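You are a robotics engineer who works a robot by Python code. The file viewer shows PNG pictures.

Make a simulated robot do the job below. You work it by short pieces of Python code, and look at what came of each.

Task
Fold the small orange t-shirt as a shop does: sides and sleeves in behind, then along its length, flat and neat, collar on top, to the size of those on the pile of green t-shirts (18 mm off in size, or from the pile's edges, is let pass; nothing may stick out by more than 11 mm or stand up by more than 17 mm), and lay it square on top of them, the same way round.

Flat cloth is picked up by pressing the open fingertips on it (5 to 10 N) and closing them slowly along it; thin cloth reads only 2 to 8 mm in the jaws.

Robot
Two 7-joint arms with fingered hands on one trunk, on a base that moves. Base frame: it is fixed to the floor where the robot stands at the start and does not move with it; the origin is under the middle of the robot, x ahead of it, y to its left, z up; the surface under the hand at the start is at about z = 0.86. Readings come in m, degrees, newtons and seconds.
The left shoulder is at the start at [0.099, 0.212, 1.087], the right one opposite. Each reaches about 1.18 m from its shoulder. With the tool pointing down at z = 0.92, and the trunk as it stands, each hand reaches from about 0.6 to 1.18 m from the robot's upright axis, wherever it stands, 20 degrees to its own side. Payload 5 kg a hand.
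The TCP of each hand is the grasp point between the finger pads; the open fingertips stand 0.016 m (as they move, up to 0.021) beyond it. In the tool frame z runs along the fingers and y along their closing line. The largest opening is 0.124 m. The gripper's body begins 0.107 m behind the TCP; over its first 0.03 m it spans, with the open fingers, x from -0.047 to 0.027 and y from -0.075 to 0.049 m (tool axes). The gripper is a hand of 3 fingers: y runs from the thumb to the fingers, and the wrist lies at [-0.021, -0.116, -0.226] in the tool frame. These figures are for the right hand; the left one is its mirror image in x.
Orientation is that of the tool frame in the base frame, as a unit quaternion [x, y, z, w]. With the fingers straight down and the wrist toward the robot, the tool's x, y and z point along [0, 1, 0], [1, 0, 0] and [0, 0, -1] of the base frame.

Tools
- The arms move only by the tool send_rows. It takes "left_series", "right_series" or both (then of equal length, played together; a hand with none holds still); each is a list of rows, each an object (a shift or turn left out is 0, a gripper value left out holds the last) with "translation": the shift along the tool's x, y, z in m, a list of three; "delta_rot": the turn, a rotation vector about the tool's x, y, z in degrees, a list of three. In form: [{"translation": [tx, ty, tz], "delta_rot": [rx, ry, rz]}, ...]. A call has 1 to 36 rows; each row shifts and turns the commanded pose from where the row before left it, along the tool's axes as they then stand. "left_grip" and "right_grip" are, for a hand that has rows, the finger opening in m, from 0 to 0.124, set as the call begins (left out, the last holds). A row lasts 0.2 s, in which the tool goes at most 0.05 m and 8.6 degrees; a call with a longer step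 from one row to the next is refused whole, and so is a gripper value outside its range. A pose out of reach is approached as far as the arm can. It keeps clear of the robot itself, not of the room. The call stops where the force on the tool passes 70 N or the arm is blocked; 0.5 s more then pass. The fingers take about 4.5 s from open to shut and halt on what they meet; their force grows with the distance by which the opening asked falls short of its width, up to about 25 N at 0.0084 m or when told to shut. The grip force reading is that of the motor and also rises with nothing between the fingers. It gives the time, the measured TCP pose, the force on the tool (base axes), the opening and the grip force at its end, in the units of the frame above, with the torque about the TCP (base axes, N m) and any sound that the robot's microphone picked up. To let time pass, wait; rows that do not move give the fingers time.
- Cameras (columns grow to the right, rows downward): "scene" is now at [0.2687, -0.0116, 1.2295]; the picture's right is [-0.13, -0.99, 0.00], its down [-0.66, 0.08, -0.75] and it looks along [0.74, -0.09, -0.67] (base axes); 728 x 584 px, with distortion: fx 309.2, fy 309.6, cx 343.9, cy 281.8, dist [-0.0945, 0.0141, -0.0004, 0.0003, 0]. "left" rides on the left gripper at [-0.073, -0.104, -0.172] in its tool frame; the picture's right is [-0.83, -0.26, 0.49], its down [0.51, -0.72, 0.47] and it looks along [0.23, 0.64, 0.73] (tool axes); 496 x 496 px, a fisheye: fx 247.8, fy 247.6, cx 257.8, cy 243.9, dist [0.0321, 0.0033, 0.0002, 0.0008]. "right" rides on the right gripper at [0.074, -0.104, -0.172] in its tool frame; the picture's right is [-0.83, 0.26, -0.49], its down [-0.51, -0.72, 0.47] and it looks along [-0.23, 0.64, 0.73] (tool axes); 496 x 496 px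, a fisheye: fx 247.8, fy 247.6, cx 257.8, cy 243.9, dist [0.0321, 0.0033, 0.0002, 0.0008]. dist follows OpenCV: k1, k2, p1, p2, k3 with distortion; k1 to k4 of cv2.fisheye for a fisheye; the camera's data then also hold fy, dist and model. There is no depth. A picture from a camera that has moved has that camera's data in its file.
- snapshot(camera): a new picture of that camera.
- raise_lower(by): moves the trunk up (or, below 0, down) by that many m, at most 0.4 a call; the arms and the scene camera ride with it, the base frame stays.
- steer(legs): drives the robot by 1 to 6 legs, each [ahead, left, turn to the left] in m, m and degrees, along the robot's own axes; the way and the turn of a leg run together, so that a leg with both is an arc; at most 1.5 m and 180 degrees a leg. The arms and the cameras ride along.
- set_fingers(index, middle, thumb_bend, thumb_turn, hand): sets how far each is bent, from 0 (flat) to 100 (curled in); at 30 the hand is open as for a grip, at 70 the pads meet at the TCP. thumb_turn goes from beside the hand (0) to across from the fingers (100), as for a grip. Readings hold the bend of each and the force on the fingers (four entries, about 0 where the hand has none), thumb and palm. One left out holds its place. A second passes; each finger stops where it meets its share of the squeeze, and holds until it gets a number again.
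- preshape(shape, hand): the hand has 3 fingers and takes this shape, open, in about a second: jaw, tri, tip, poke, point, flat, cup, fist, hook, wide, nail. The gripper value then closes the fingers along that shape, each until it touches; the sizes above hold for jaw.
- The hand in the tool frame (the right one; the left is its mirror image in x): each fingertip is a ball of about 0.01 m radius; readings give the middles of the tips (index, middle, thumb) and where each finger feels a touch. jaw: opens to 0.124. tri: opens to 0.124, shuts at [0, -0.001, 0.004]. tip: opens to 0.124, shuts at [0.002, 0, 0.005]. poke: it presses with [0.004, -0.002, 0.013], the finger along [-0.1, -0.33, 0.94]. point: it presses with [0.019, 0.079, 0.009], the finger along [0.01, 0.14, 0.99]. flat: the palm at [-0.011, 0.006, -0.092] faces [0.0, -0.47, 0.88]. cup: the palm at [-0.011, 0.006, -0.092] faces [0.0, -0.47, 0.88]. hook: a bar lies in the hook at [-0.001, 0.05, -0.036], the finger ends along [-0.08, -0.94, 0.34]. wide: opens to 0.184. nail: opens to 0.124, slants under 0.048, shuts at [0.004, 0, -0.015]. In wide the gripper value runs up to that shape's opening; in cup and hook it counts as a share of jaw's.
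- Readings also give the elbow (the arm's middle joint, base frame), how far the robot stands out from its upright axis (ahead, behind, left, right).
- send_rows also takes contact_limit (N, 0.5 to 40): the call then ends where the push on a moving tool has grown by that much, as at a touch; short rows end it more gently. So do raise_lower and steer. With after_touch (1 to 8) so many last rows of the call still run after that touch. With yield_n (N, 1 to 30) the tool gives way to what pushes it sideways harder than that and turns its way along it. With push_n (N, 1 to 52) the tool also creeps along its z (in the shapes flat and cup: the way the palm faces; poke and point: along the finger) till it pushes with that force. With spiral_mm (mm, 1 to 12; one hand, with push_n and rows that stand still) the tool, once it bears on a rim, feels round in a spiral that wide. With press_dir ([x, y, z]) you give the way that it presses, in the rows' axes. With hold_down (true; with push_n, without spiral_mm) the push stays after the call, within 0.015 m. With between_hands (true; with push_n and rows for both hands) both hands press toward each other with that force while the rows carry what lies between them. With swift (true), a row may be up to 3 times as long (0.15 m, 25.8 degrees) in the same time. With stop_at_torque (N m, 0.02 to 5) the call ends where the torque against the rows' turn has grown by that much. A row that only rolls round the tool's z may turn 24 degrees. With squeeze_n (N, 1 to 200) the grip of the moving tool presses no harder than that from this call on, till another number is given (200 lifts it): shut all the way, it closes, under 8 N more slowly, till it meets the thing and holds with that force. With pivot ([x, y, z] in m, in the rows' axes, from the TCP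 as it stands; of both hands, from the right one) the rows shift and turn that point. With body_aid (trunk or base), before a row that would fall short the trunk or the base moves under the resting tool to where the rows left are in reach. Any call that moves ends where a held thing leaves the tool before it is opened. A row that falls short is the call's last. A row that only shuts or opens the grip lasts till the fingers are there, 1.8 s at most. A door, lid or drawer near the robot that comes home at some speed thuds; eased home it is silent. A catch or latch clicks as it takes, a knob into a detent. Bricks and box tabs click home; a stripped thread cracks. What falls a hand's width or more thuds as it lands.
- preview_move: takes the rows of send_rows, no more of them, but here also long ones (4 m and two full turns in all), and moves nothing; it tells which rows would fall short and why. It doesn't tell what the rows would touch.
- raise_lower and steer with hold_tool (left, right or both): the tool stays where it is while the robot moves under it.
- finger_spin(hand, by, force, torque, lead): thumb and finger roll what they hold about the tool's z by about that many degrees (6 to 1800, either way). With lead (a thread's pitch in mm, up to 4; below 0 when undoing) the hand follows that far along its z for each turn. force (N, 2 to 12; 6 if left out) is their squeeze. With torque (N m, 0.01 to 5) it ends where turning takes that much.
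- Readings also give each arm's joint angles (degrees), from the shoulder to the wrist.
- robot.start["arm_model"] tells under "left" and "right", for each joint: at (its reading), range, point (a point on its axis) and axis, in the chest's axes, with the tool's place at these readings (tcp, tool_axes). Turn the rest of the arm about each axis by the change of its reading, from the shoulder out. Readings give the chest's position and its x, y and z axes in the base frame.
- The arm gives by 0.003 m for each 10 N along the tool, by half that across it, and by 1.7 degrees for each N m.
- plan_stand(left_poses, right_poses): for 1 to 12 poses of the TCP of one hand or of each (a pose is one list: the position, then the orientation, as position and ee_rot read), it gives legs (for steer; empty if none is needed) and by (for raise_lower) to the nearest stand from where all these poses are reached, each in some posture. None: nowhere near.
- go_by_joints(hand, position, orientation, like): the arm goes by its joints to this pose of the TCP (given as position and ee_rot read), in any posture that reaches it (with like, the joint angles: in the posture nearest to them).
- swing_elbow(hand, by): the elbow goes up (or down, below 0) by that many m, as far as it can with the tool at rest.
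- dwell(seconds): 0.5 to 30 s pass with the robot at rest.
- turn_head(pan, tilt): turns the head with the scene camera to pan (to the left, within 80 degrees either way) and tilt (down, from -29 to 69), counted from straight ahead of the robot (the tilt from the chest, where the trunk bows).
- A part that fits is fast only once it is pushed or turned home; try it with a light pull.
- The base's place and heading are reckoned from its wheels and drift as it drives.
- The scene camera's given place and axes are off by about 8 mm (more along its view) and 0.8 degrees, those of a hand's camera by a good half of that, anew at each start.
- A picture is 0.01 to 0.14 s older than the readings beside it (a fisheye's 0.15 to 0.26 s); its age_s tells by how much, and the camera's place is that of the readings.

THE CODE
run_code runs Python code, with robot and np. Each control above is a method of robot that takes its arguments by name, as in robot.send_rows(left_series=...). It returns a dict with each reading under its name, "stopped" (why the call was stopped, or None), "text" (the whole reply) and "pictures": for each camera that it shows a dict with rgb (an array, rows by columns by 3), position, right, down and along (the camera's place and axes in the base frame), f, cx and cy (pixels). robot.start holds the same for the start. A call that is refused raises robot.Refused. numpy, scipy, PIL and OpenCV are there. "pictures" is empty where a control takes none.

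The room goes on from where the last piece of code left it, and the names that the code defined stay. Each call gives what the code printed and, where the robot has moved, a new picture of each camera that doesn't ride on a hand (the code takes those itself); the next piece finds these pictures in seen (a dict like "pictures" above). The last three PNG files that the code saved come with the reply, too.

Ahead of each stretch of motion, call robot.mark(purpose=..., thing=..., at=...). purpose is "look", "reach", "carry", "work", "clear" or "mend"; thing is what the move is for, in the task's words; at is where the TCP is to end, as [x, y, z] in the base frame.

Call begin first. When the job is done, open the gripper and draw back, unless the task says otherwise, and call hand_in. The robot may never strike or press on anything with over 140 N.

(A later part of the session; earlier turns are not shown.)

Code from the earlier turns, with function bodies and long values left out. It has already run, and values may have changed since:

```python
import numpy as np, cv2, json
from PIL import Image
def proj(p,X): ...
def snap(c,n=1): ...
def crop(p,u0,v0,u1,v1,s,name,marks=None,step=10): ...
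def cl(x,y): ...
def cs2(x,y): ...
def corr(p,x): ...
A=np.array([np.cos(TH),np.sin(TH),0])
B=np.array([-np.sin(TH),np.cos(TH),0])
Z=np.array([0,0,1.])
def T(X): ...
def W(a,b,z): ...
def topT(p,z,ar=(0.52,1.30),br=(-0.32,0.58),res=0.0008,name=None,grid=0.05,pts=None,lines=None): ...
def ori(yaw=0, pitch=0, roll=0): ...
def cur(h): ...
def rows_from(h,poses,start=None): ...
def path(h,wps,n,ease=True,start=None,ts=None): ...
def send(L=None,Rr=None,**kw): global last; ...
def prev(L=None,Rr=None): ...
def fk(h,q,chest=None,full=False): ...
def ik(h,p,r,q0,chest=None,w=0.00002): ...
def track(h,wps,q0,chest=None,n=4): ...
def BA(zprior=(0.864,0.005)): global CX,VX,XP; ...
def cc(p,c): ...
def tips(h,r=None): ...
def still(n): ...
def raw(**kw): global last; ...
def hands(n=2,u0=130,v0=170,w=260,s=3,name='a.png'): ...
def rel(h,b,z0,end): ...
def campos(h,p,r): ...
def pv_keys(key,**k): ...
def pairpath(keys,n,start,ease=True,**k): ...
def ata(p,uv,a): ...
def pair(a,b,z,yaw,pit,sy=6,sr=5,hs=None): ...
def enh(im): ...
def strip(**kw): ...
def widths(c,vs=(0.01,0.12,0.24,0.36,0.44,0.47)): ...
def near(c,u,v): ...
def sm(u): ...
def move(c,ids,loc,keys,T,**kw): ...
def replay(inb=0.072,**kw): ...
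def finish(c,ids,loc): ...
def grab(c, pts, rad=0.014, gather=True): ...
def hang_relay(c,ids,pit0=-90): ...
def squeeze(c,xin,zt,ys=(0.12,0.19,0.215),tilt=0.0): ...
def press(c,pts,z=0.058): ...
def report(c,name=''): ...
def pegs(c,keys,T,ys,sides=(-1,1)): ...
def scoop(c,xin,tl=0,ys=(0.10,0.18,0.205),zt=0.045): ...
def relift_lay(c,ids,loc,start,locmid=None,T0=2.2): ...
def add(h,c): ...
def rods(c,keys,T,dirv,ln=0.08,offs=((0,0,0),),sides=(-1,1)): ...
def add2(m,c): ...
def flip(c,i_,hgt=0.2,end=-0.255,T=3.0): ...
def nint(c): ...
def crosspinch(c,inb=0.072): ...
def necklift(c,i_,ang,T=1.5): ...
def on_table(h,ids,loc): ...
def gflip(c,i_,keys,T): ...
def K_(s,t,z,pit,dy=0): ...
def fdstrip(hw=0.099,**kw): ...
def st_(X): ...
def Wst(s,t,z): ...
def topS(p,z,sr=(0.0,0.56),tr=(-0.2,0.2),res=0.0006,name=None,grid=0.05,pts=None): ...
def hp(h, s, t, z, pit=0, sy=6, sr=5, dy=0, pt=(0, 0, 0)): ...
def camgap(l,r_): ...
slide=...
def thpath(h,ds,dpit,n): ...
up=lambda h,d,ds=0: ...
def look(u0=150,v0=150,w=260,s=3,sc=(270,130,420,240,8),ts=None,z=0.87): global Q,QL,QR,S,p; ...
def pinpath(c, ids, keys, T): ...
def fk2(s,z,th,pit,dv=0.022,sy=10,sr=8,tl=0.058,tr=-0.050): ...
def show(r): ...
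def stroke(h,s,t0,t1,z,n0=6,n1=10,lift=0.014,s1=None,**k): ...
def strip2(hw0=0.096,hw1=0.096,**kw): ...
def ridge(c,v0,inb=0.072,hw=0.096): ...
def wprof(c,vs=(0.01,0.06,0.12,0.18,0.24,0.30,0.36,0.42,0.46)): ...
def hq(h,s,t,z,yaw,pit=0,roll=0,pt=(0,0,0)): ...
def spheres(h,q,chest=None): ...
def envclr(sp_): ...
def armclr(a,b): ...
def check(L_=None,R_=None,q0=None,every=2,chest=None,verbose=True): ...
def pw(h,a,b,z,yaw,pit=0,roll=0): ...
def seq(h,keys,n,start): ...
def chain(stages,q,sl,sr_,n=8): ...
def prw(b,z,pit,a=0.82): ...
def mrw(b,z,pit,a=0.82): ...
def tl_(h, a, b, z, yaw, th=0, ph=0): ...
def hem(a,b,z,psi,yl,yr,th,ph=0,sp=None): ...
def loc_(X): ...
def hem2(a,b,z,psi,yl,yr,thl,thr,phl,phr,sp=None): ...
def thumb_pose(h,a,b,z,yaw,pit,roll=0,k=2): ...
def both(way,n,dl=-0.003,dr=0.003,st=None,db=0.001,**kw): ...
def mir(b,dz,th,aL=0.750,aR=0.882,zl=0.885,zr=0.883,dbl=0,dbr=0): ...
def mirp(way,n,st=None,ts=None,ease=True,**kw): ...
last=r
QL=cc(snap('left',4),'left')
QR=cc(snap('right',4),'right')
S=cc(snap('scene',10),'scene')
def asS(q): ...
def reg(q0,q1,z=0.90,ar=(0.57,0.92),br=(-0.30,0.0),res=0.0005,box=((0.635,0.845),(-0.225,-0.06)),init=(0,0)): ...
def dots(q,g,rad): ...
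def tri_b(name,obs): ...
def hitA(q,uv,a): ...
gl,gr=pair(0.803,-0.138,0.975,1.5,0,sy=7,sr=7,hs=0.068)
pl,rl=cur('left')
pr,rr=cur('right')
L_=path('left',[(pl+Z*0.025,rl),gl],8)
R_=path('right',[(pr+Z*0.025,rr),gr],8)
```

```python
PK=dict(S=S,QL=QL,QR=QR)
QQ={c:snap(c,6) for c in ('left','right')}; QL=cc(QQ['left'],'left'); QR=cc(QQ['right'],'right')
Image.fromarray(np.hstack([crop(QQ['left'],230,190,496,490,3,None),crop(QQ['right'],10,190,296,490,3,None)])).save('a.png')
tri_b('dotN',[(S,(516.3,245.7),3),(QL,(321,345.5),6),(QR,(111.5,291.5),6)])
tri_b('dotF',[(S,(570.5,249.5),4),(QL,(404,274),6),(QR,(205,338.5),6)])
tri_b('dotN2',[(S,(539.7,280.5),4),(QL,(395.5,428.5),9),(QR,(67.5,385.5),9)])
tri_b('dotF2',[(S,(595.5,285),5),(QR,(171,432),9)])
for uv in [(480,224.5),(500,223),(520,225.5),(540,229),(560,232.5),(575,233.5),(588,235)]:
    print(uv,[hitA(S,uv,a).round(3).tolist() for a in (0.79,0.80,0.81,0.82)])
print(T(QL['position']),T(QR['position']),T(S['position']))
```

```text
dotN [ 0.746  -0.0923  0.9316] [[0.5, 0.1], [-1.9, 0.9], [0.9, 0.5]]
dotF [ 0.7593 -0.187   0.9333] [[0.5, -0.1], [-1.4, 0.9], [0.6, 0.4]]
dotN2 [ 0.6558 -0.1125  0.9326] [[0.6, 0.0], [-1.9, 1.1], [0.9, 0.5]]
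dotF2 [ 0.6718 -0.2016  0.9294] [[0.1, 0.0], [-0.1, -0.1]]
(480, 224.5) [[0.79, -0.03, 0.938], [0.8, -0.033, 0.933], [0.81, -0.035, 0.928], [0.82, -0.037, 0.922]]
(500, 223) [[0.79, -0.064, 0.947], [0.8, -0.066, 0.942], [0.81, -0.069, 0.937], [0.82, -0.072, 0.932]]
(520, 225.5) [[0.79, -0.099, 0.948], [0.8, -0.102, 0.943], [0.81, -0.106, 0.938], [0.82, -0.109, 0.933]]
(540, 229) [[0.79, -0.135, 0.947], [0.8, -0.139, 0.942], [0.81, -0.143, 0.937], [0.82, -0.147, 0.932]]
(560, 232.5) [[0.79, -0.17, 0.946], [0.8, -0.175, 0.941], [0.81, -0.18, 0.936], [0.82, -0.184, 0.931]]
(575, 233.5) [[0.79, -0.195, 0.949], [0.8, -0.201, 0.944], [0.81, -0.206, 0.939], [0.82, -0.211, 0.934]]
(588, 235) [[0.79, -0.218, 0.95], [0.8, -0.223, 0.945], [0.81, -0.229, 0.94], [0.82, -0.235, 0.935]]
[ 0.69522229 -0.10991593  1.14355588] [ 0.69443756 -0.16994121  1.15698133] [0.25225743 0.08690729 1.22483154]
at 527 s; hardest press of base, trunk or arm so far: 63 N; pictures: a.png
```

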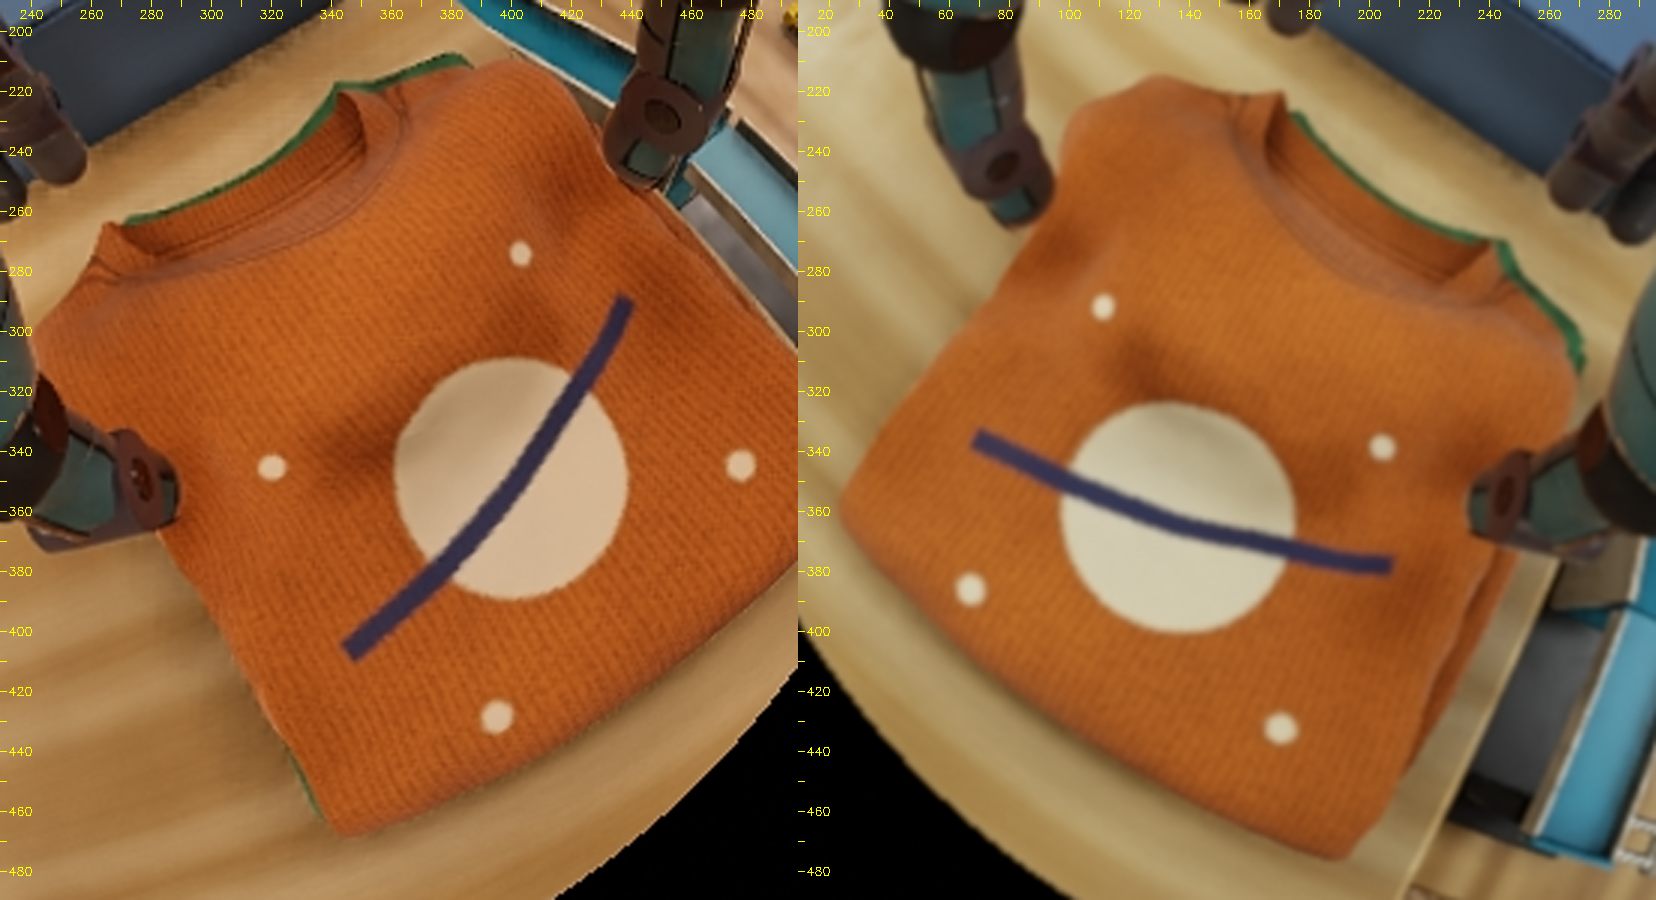

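```python
from scipy import ndimage as ndi
import matplotlib; matplotlib.use('Agg')
```

```text
Traceback (most recent call last):
  File "code229", line 2, in <module>
    import matplotlib; matplotlib.use('Agg')
    ^^^^^^^^^^^^^^^^^
ModuleNotFoundError: No module named 'matplotlib'
at 527 s; hardest press of base, trunk or arm so far: 63 N; pictures: none, as the robot has not moved
```

```python
from scipy import ndimage as ndi
def snapf(c,n):
    ps=[robot.snapshot(camera=c)['pictures'][c] for _ in range(n)]
    q=dict(ps[-1]); q['rgb']=np.mean([x['rgb'].astype(np.float32) for x in ps],0); return cc(q,c)
def ortho(q,z,ar,br,res):
    a=np.arange(ar[1],ar[0],-res); b=np.arange(br[1],br[0],-res); AA,BB=np.meshgrid(a,b,indexing='ij')
    ZZ=np.broadcast_to(z,AA.shape)
    X=AA.reshape(-1,1)*A+BB.reshape(-1,1)*B+ZZ.reshape(-1,1)*Z
    uv=proj(q,X).astype(np.float32)+np.float32(q.get('duv',(0,0)))
    return cv2.remap(q['rgb'].astype(np.float32),uv[:,0].reshape(AA.shape),uv[:,1].reshape(AA.shape),cv2.INTER_CUBIC)
def sgm(C,P1=0.03,P2=1.2):
    n=C.shape[2]; d=np.abs(np.arange(n)[:,None]-np.arange(n)[None]); Pm=np.minimum(P1*d**1.5,P2).astype(np.float32)
    tot=np.zeros_like(C)
    for tr in (0,1):
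        Ct=C.transpose(1,0,2) if tr else C; Tt=tot.transpose(1,0,2) if tr else tot
        for rev in (0,1):
            idx=range(Ct.shape[0])[::-1] if rev else range(Ct.shape[0]); Lp=None
            for i in idx:
                Lp=Ct[i].copy() if Lp is None else Ct[i]+(Lp[:,:,None]+Pm[None]).min(1)-Lp.min(1,keepdims=True)
                Tt[i]+=Lp
    return tot
def hmap(q0,q1,ar=(0.62,0.89),br=(-0.27,-0.01),res=0.0006,zs=np.arange(0.895,0.96,0.001),sub=4,name='t.png'):
    Cs=[]
    def feat(im):
        g=np.log(np.clip(im[...,0]*0.4+im[...,1]*0.6,5,None))
        return [cv2.GaussianBlur(g,(0,0),s1)-cv2.GaussianBlur(g,(0,0),s2) for s1,s2 in ((1.0,3),(3,10))]
    for z in zs:
        f0,f1=feat(ortho(q0,z,ar,br,res)),feat(ortho(q1,z,ar,br,res)); c=0
        for x,y,w,sg in zip(f0,f1,(1,0.7),(5,9)):
            G=lambda v: cv2.GaussianBlur(v,(0,0),sg)
            c=c+w*(1-G(x*y)/np.sqrt(G(x*x)*G(y*y)+1e-11))
        Cs.append(c[::sub,::sub])
    C=np.stack(Cs,2).astype(np.float32); tot=sgm(C); H=zs[tot.argmin(2)]; conf=np.take_along_axis(C,tot.argmin(2)[...,None],2)[...,0]
    H=ndi.median_filter(H,3)
    Hf=cv2.resize(H.astype(np.float32),None,fx=sub,fy=sub,interpolation=cv2.INTER_LINEAR)
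    n0=len(np.arange(ar[1],ar[0],-res)); n1=len(np.arange(br[1],br[0],-res)); Hf=Hf[:n0,:n1]
    o=np.clip(ortho(q0,Hf,ar,br,res),0,255).astype(np.uint8)
    col=cv2.applyColorMap(np.clip((Hf-0.9)/0.05*255,0,255).astype(np.uint8),cv2.COLORMAP_TURBO)[...,::-1]
    o=cv2.resize(o,None,fx=2,fy=2); col=np.ascontiguousarray(cv2.resize(col,None,fx=2,fy=2))
    for a in np.arange(0.64,0.88,0.02):
        r=int((ar[1]-a)/res*2); cv2.line(o,(0,r),(o.shape[1],r),(200,200,200),1); cv2.putText(o,f'{a:.2f}',(2,r-2),0,0.45,(0,255,255),1)
        for b in np.arange(-0.24,-0.02,0.02):
            c=int((br[1]-b)/res*2); cv2.putText(col,f'{(Hf[r//2,c//2]-0.904)*1000:.0f}',(c-8,r+4),0,0.5,(0,0,0),1)
    for b in np.arange(-0.26,-0.01,0.02):
        c=int((br[1]-b)/res*2); cv2.line(o,(c,0),(c,o.shape[0]),(200,200,200),1); cv2.putText(o,f'{b:.2f}',(c+2,12),0,0.45,(0,255,255),1)
    Image.fromarray(np.hstack([o,col])).save(name); return Hf
FL,FR=snapf('left',10),snapf('right',10)
FL['duv']=(1.9,-0.95); FR['duv']=(-0.8,-0.5)
H=hmap(FL,FR)
```

```text
at 527 s; hardest press of base, trunk or arm so far: 63 N; pictures: t.png
```

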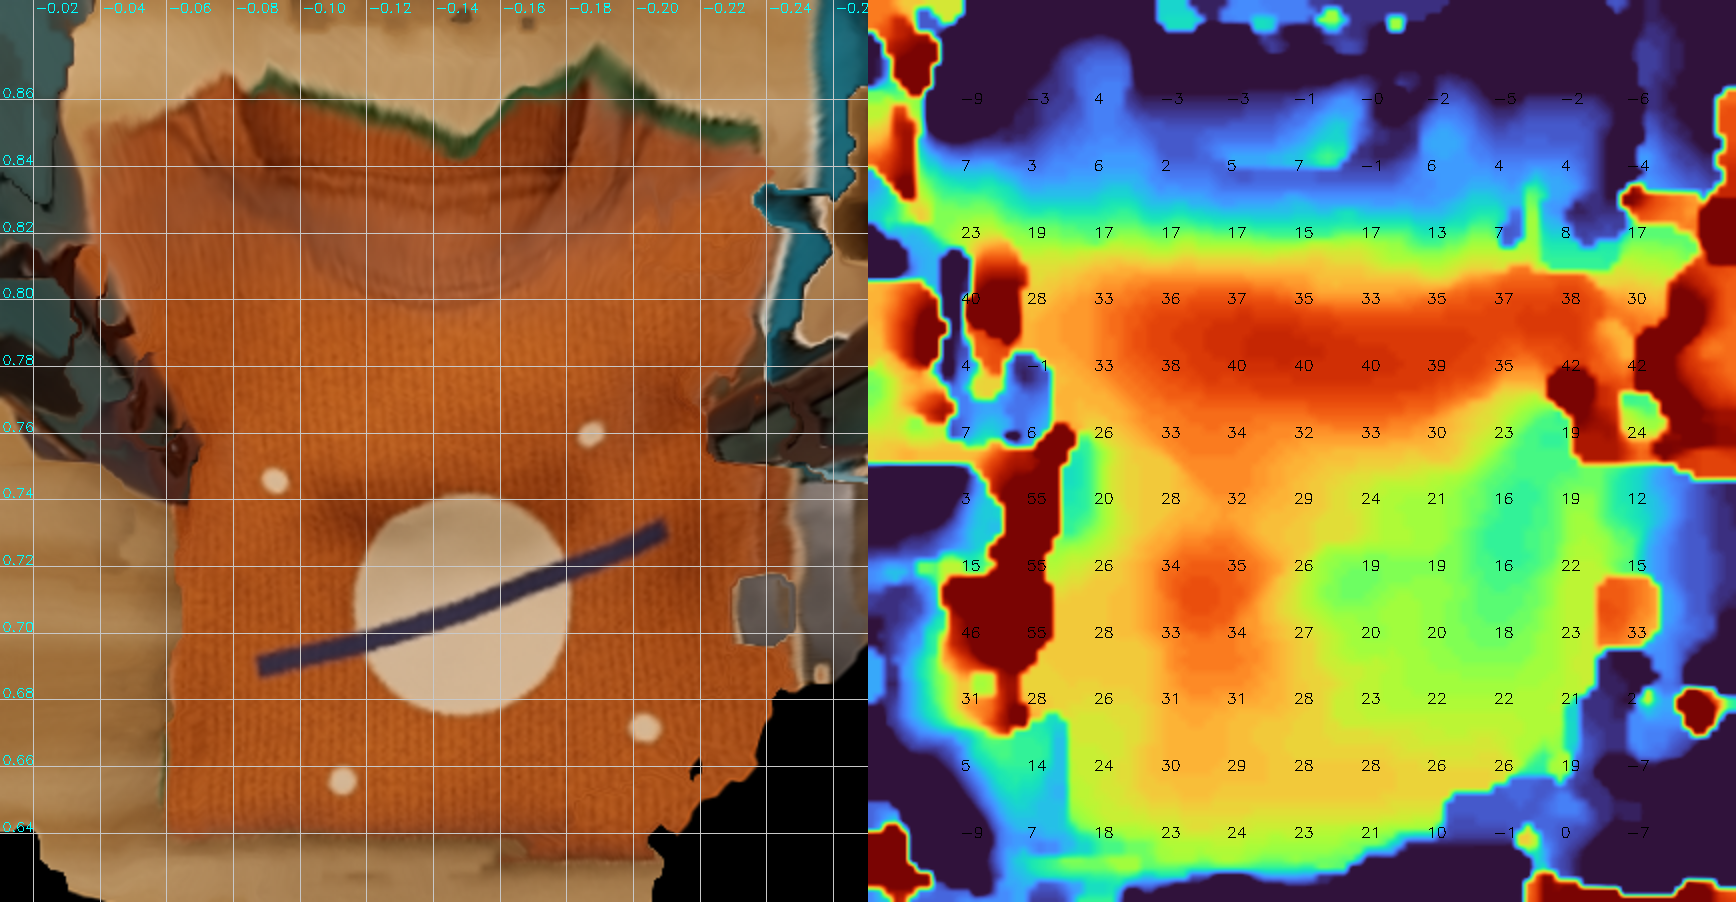

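```python
def ftips(h,pose): return np.array([T(pose[0]+pose[1].apply(x)) for x in np.array(last[h+'_fingertips'])])
K2=dict(sy=14,sr=2,hs=0.065)
w1=pair(0.742,-0.139,0.972,1.5,-7,**K2); w2=pair(0.748,-0.140,0.939,1.5,-7,**K2)
print(camgap(*w1)); print(ftips('left',w2[0]).round(3),ftips('right',w2[1]).round(3))
L_=path('left',[w1[0],w2[0]],13); R_=path('right',[w1[1],w2[1]],13)
print(min(camgap(l,r_) for l,r_ in zip(L_,R_))); check(L_,R_); prev(L_,R_)
```

```text
0.04977773657547332
[[ 0.796 -0.094  0.931]
 [ 0.799 -0.071  0.931]
 [ 0.694 -0.064  0.944]] [[ 0.797 -0.183  0.926]
 [ 0.804 -0.206  0.923]
 [ 0.7   -0.22   0.938]]
0.049610363449729855
check {'arm': (0.005, 'cam-cam', 10), 'left': (0.093, 'thumb-pile', 12), 'right': (0.087, 'thumb-pile', 12)} ikerr 0.0 q [138.0, -1.0, -91.0, 89.0, 78.0, -69.0, 60.0] [128.0, 90.0, -81.0, 120.0, 80.0, -74.0, 40.0]
every row is in reach
left fingertips at the last pose, as now bent (base frame): [[0.701, -0.388, 0.932], [0.713, -0.368, 0.93], [0.619, -0.321, 0.944]]
right fingertips at the last pose, as now bent (base frame): [[0.669, -0.471, 0.926], [0.667, -0.495, 0.924], [0.564, -0.468, 0.938]]
at 527 s; hardest press of base, trunk or arm so far: 63 N; pictures: scene
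```

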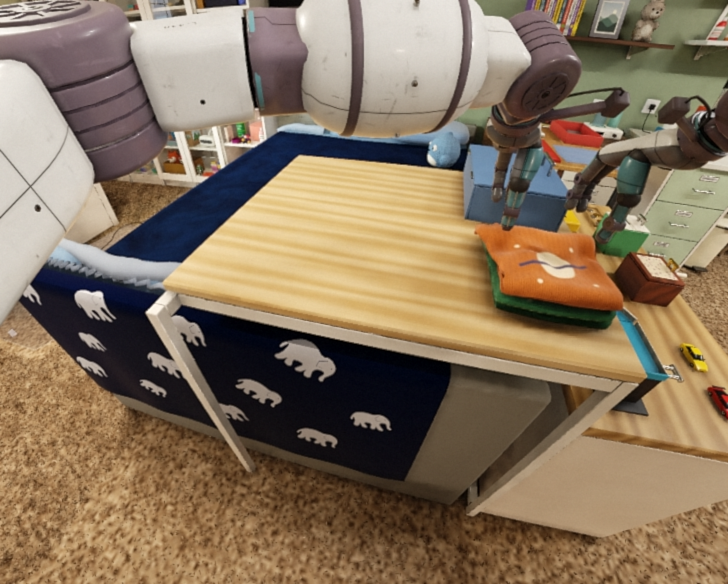

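```python
robot.mark(purpose='work',thing='orange t-shirt, smooth it flat on the pile',at=[float(v) for v in w2[0][0]])
send(L_,R_)
raw(left_series=slide('left',0.003*A,4),right_series=slide('right',0.003*A,4),push_n=3)
for h in ('left','right'): print(np.array([T(x) for x in tips(h)]).round(4))
look(0,60,436,2,sc=(450,180,680,360,6))
def hm():
    global FL,FR,H
    FL,FR=snapf('left',10),snapf('right',10); FL['duv']=(1.9,-0.95); FR['duv']=(-0.8,-0.5); H=hmap(FL,FR)
hm()
```

```text
t 530.9 stopped None
left T [ 0.7463 -0.075   0.9422] z [-0.12 -0.04 -0.99] y [ 0.97 -0.22 -0.11] F [ 0.2 -0.1  1.5] gap 0.087 gf 0.0 ff [0.1, 0.1, 0.0, 0.0, 0.0, 0.0]
right T [ 0.7498 -0.205   0.9366] z [-0.12  0.03 -0.99] y [ 0.96  0.27 -0.11] F [0.4 0.2 1.5] gap 0.087 gf 0.0 ff [0.0, 0.1, 0.0, 0.0, 0.0, 0.0]
  elbows [0.461 0.373 1.18 ] [ 0.383 -0.589  1.093] j [138.0, -1.0, -91.0, 89.0, 77.0, -69.0, 60.0] [126.0, 90.0, -79.0, 121.0, 80.0, -74.0, 40.0]
t 532.4 stopped None
left T [ 0.7489 -0.0751  0.9408] z [-0.12 -0.04 -0.99] y [ 0.97 -0.22 -0.11] F [0.3 0.2 1.3] gap 0.087 gf 0.0 ff [0.0, 0.0, 0.0, 0.1, 0.0, 0.0]
right T [ 0.7524 -0.2048  0.935 ] z [-0.12  0.03 -0.99] y [ 0.96  0.27 -0.11] F [-0.1  0.1  1.5] gap 0.0874 gf 0.1 ff [0.1, 0.0, 0.0, 0.1, 0.0, 0.1]
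  elbows [0.462 0.372 1.178] [ 0.384 -0.589  1.092] j [138.0, -1.0, -91.0, 88.0, 77.0, -69.0, 60.0] [126.0, 90.0, -79.0, 120.0, 80.0, -73.0, 40.0]
[[ 0.7986 -0.0946  0.9303]
 [ 0.8028 -0.073   0.929 ]
 [ 0.6963 -0.0634  0.9429]]
[[ 0.8004 -0.1822  0.9242]
 [ 0.8066 -0.2062  0.9229]
 [ 0.7022 -0.2199  0.9369]]
at 532 s; hardest press of base, trunk or arm so far: 63 N; pictures: scene, a.png, s.png, t.png
```

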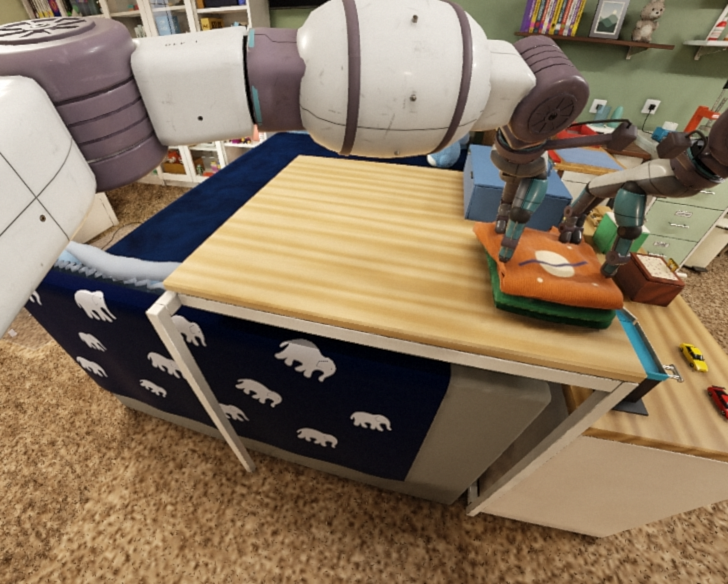

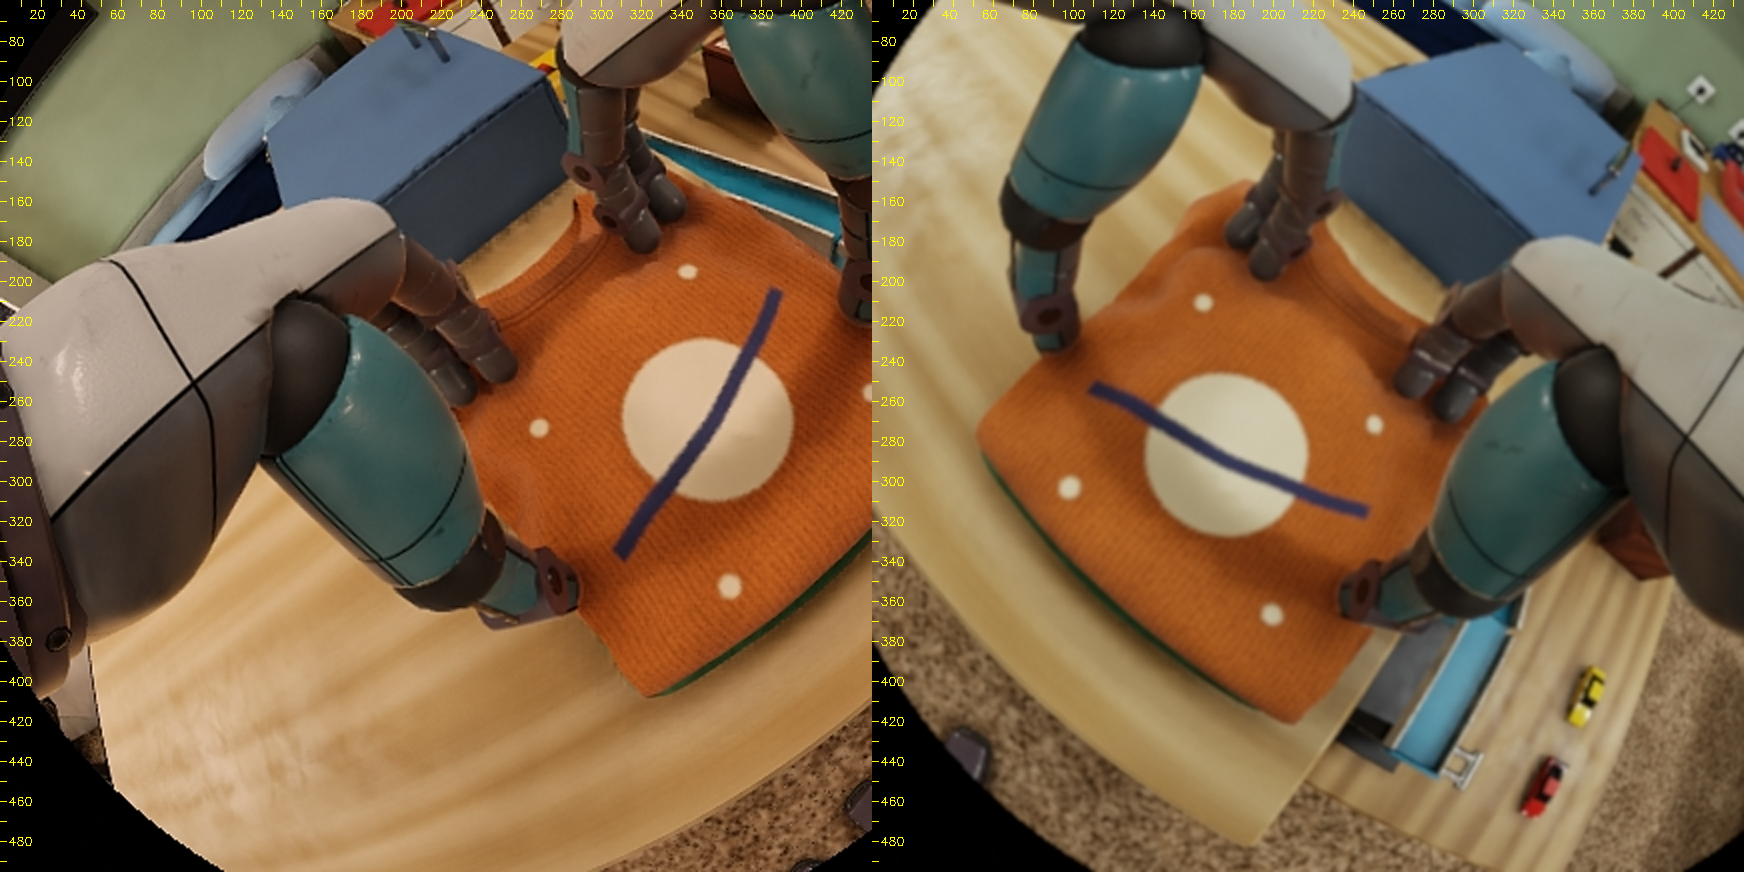

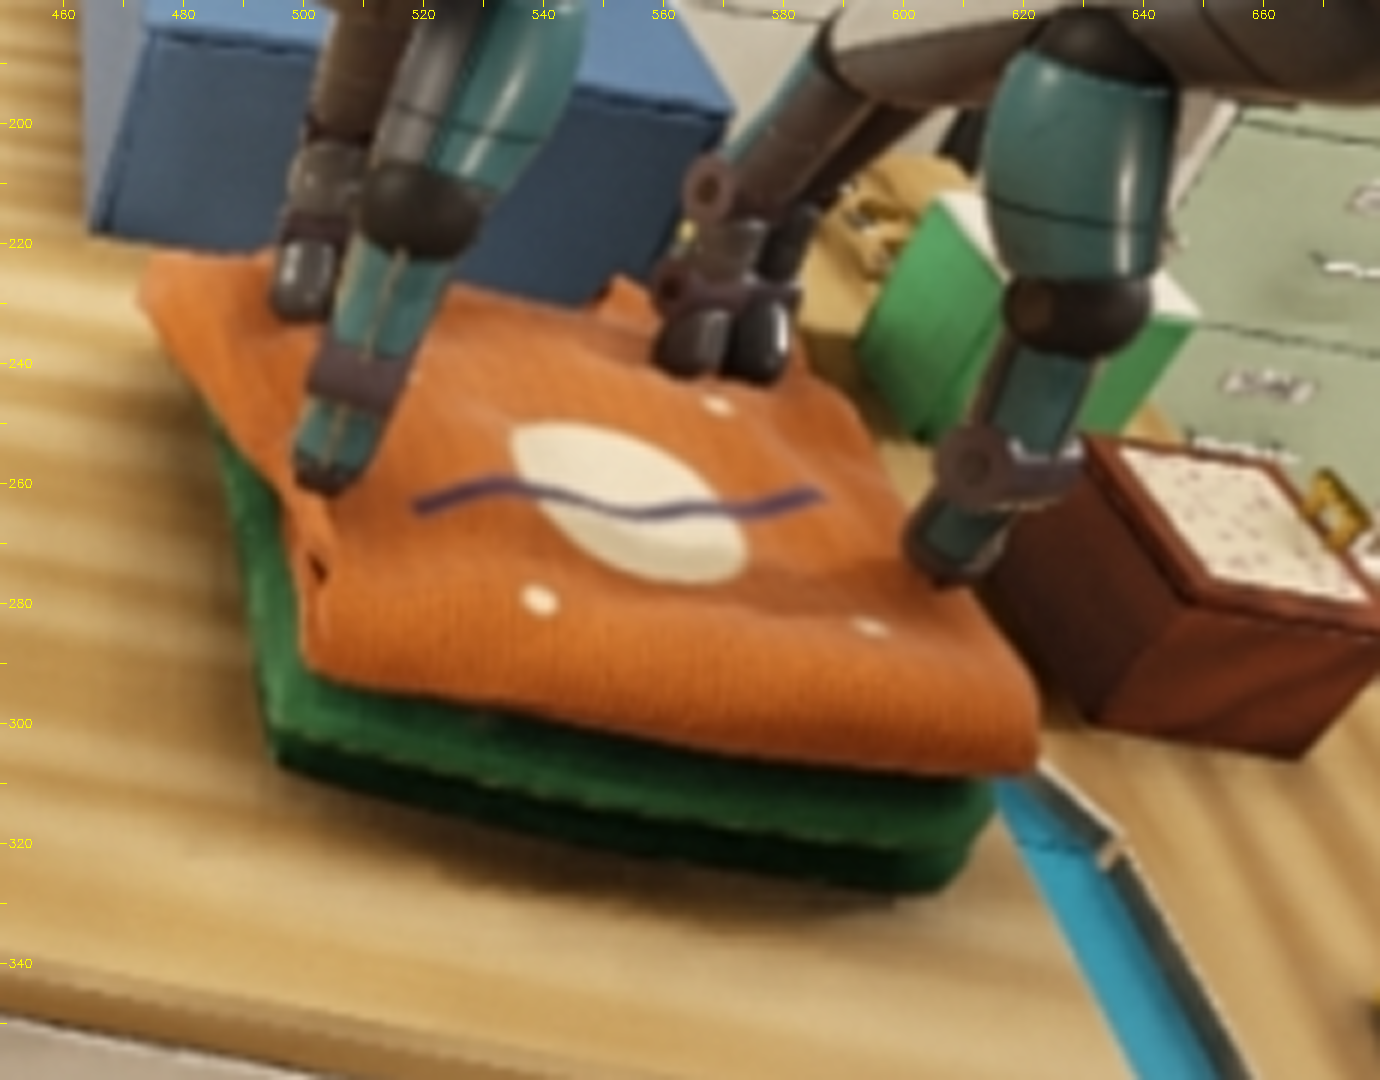

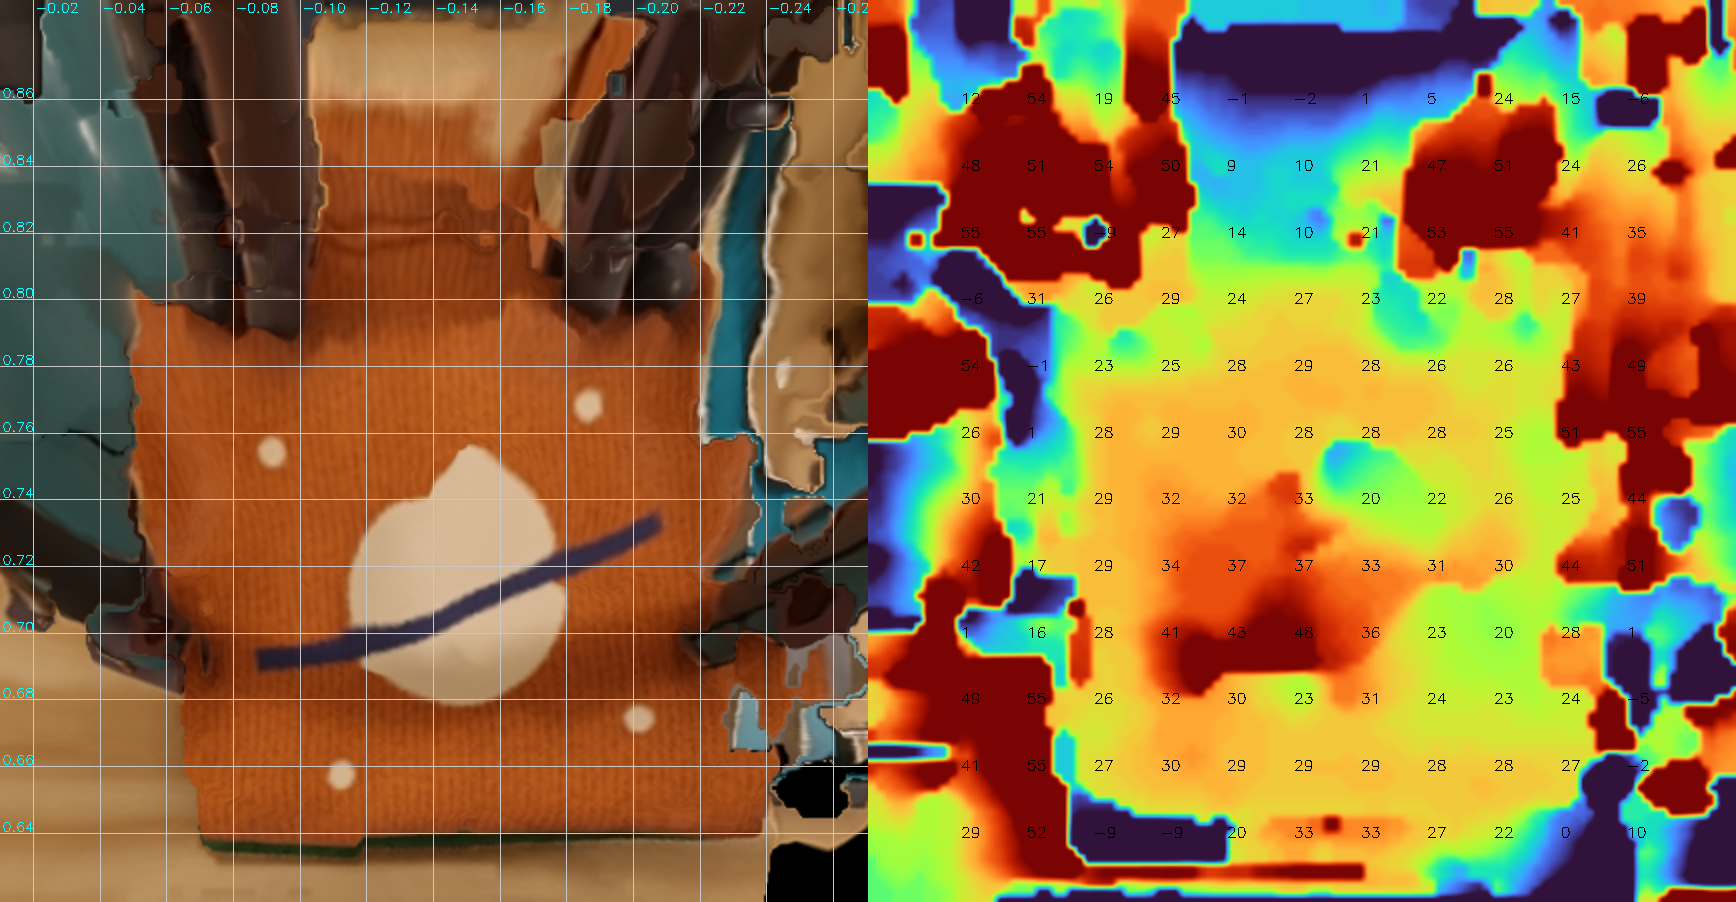

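```python
raw(left_series=still(4),right_series=still(4),push_n=5)
for h in ('left','right'): print(np.array([T(x) for x in tips(h)]).round(4))
w0=pair(0.750,-0.140,0.965,1.5,-7,**K2)
K3=dict(sy=16,sr=2,hs=0.062)
w1=pair(0.70,-0.142,0.985,1.5,-7,**K3)
L_=path('left',[w0[0],w1[0]],10); R_=path('right',[w0[1],w1[1]],10)
print(min(camgap(l,r_) for l,r_ in zip(L_,R_))); check(L_,R_)
send(L_,R_)
look(0,60,436,2,sc=(450,180,680,360,6)); hm()
```

```text
t 533.7 stopped None
left T [ 0.7486 -0.0748  0.9378] z [-0.12 -0.04 -0.99] y [ 0.97 -0.22 -0.11] F [ 0.4 -0.   2.1] gap 0.0867 gf 0.1 ff [0.0, 0.0, 0.1, 0.0, 0.0, 0.1]
right T [ 0.7525 -0.2046  0.9333] z [-0.12  0.03 -0.99] y [ 0.96  0.27 -0.11] F [-0.1  0.3  2.4] gap 0.0861 gf 0.1 ff [0.0, 0.0, 0.0, 0.0, 0.1, 0.0]
  elbows [0.463 0.372 1.176] [ 0.384 -0.589  1.092] j [137.0, -1.0, -92.0, 89.0, 77.0, -69.0, 60.0] [126.0, 90.0, -79.0, 120.0, 79.0, -73.0, 40.0]
[[ 0.7977 -0.0952  0.9279]
 [ 0.8031 -0.0717  0.9266]
 [ 0.6959 -0.0631  0.9399]]
[[ 0.8008 -0.1809  0.9236]
 [ 0.807  -0.2059  0.9231]
 [ 0.7023 -0.2198  0.9351]]
0.050121459548485174
check {'arm': (0.006, 'cam-cam', 2), 'left': (0.095, 'thumb-pile', 0), 'right': (0.09, 'thumb-pile', 0)} ikerr 0.0 q [141.0, 1.0, -88.0, 95.0, 80.0, -72.0, 62.0] [130.0, 93.0, -75.0, 125.0, 85.0, -79.0, 39.0]
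t 536.6 stopped None
left T [ 0.6988 -0.0807  0.9865] z [-0.13 -0.04 -0.99] y [ 0.96 -0.25 -0.12] F [ 0.3  0.4 -0.2] gap 0.087 gf 0.1 ff [0.0, 0.1, 0.1, 0.0, 0.0, 0.0]
right T [ 0.702  -0.205   0.9802] z [-0.14  0.03 -0.99] y [ 0.94  0.3  -0.13] F [ 0.2  0.7 -0.5] gap 0.088 gf 0.0 ff [0.0, 0.0, 0.1, 0.1, 0.0, 0.0]
  elbows [0.451 0.385 1.205] [ 0.363 -0.598  1.096] j [140.0, 1.0, -88.0, 95.0, 80.0, -73.0, 62.0] [128.0, 93.0, -73.0, 125.0, 85.0, -79.0, 39.0]
at 537 s; hardest press of base, trunk or arm so far: 63 N; pictures: scene, a.png, s.png, t.png
```

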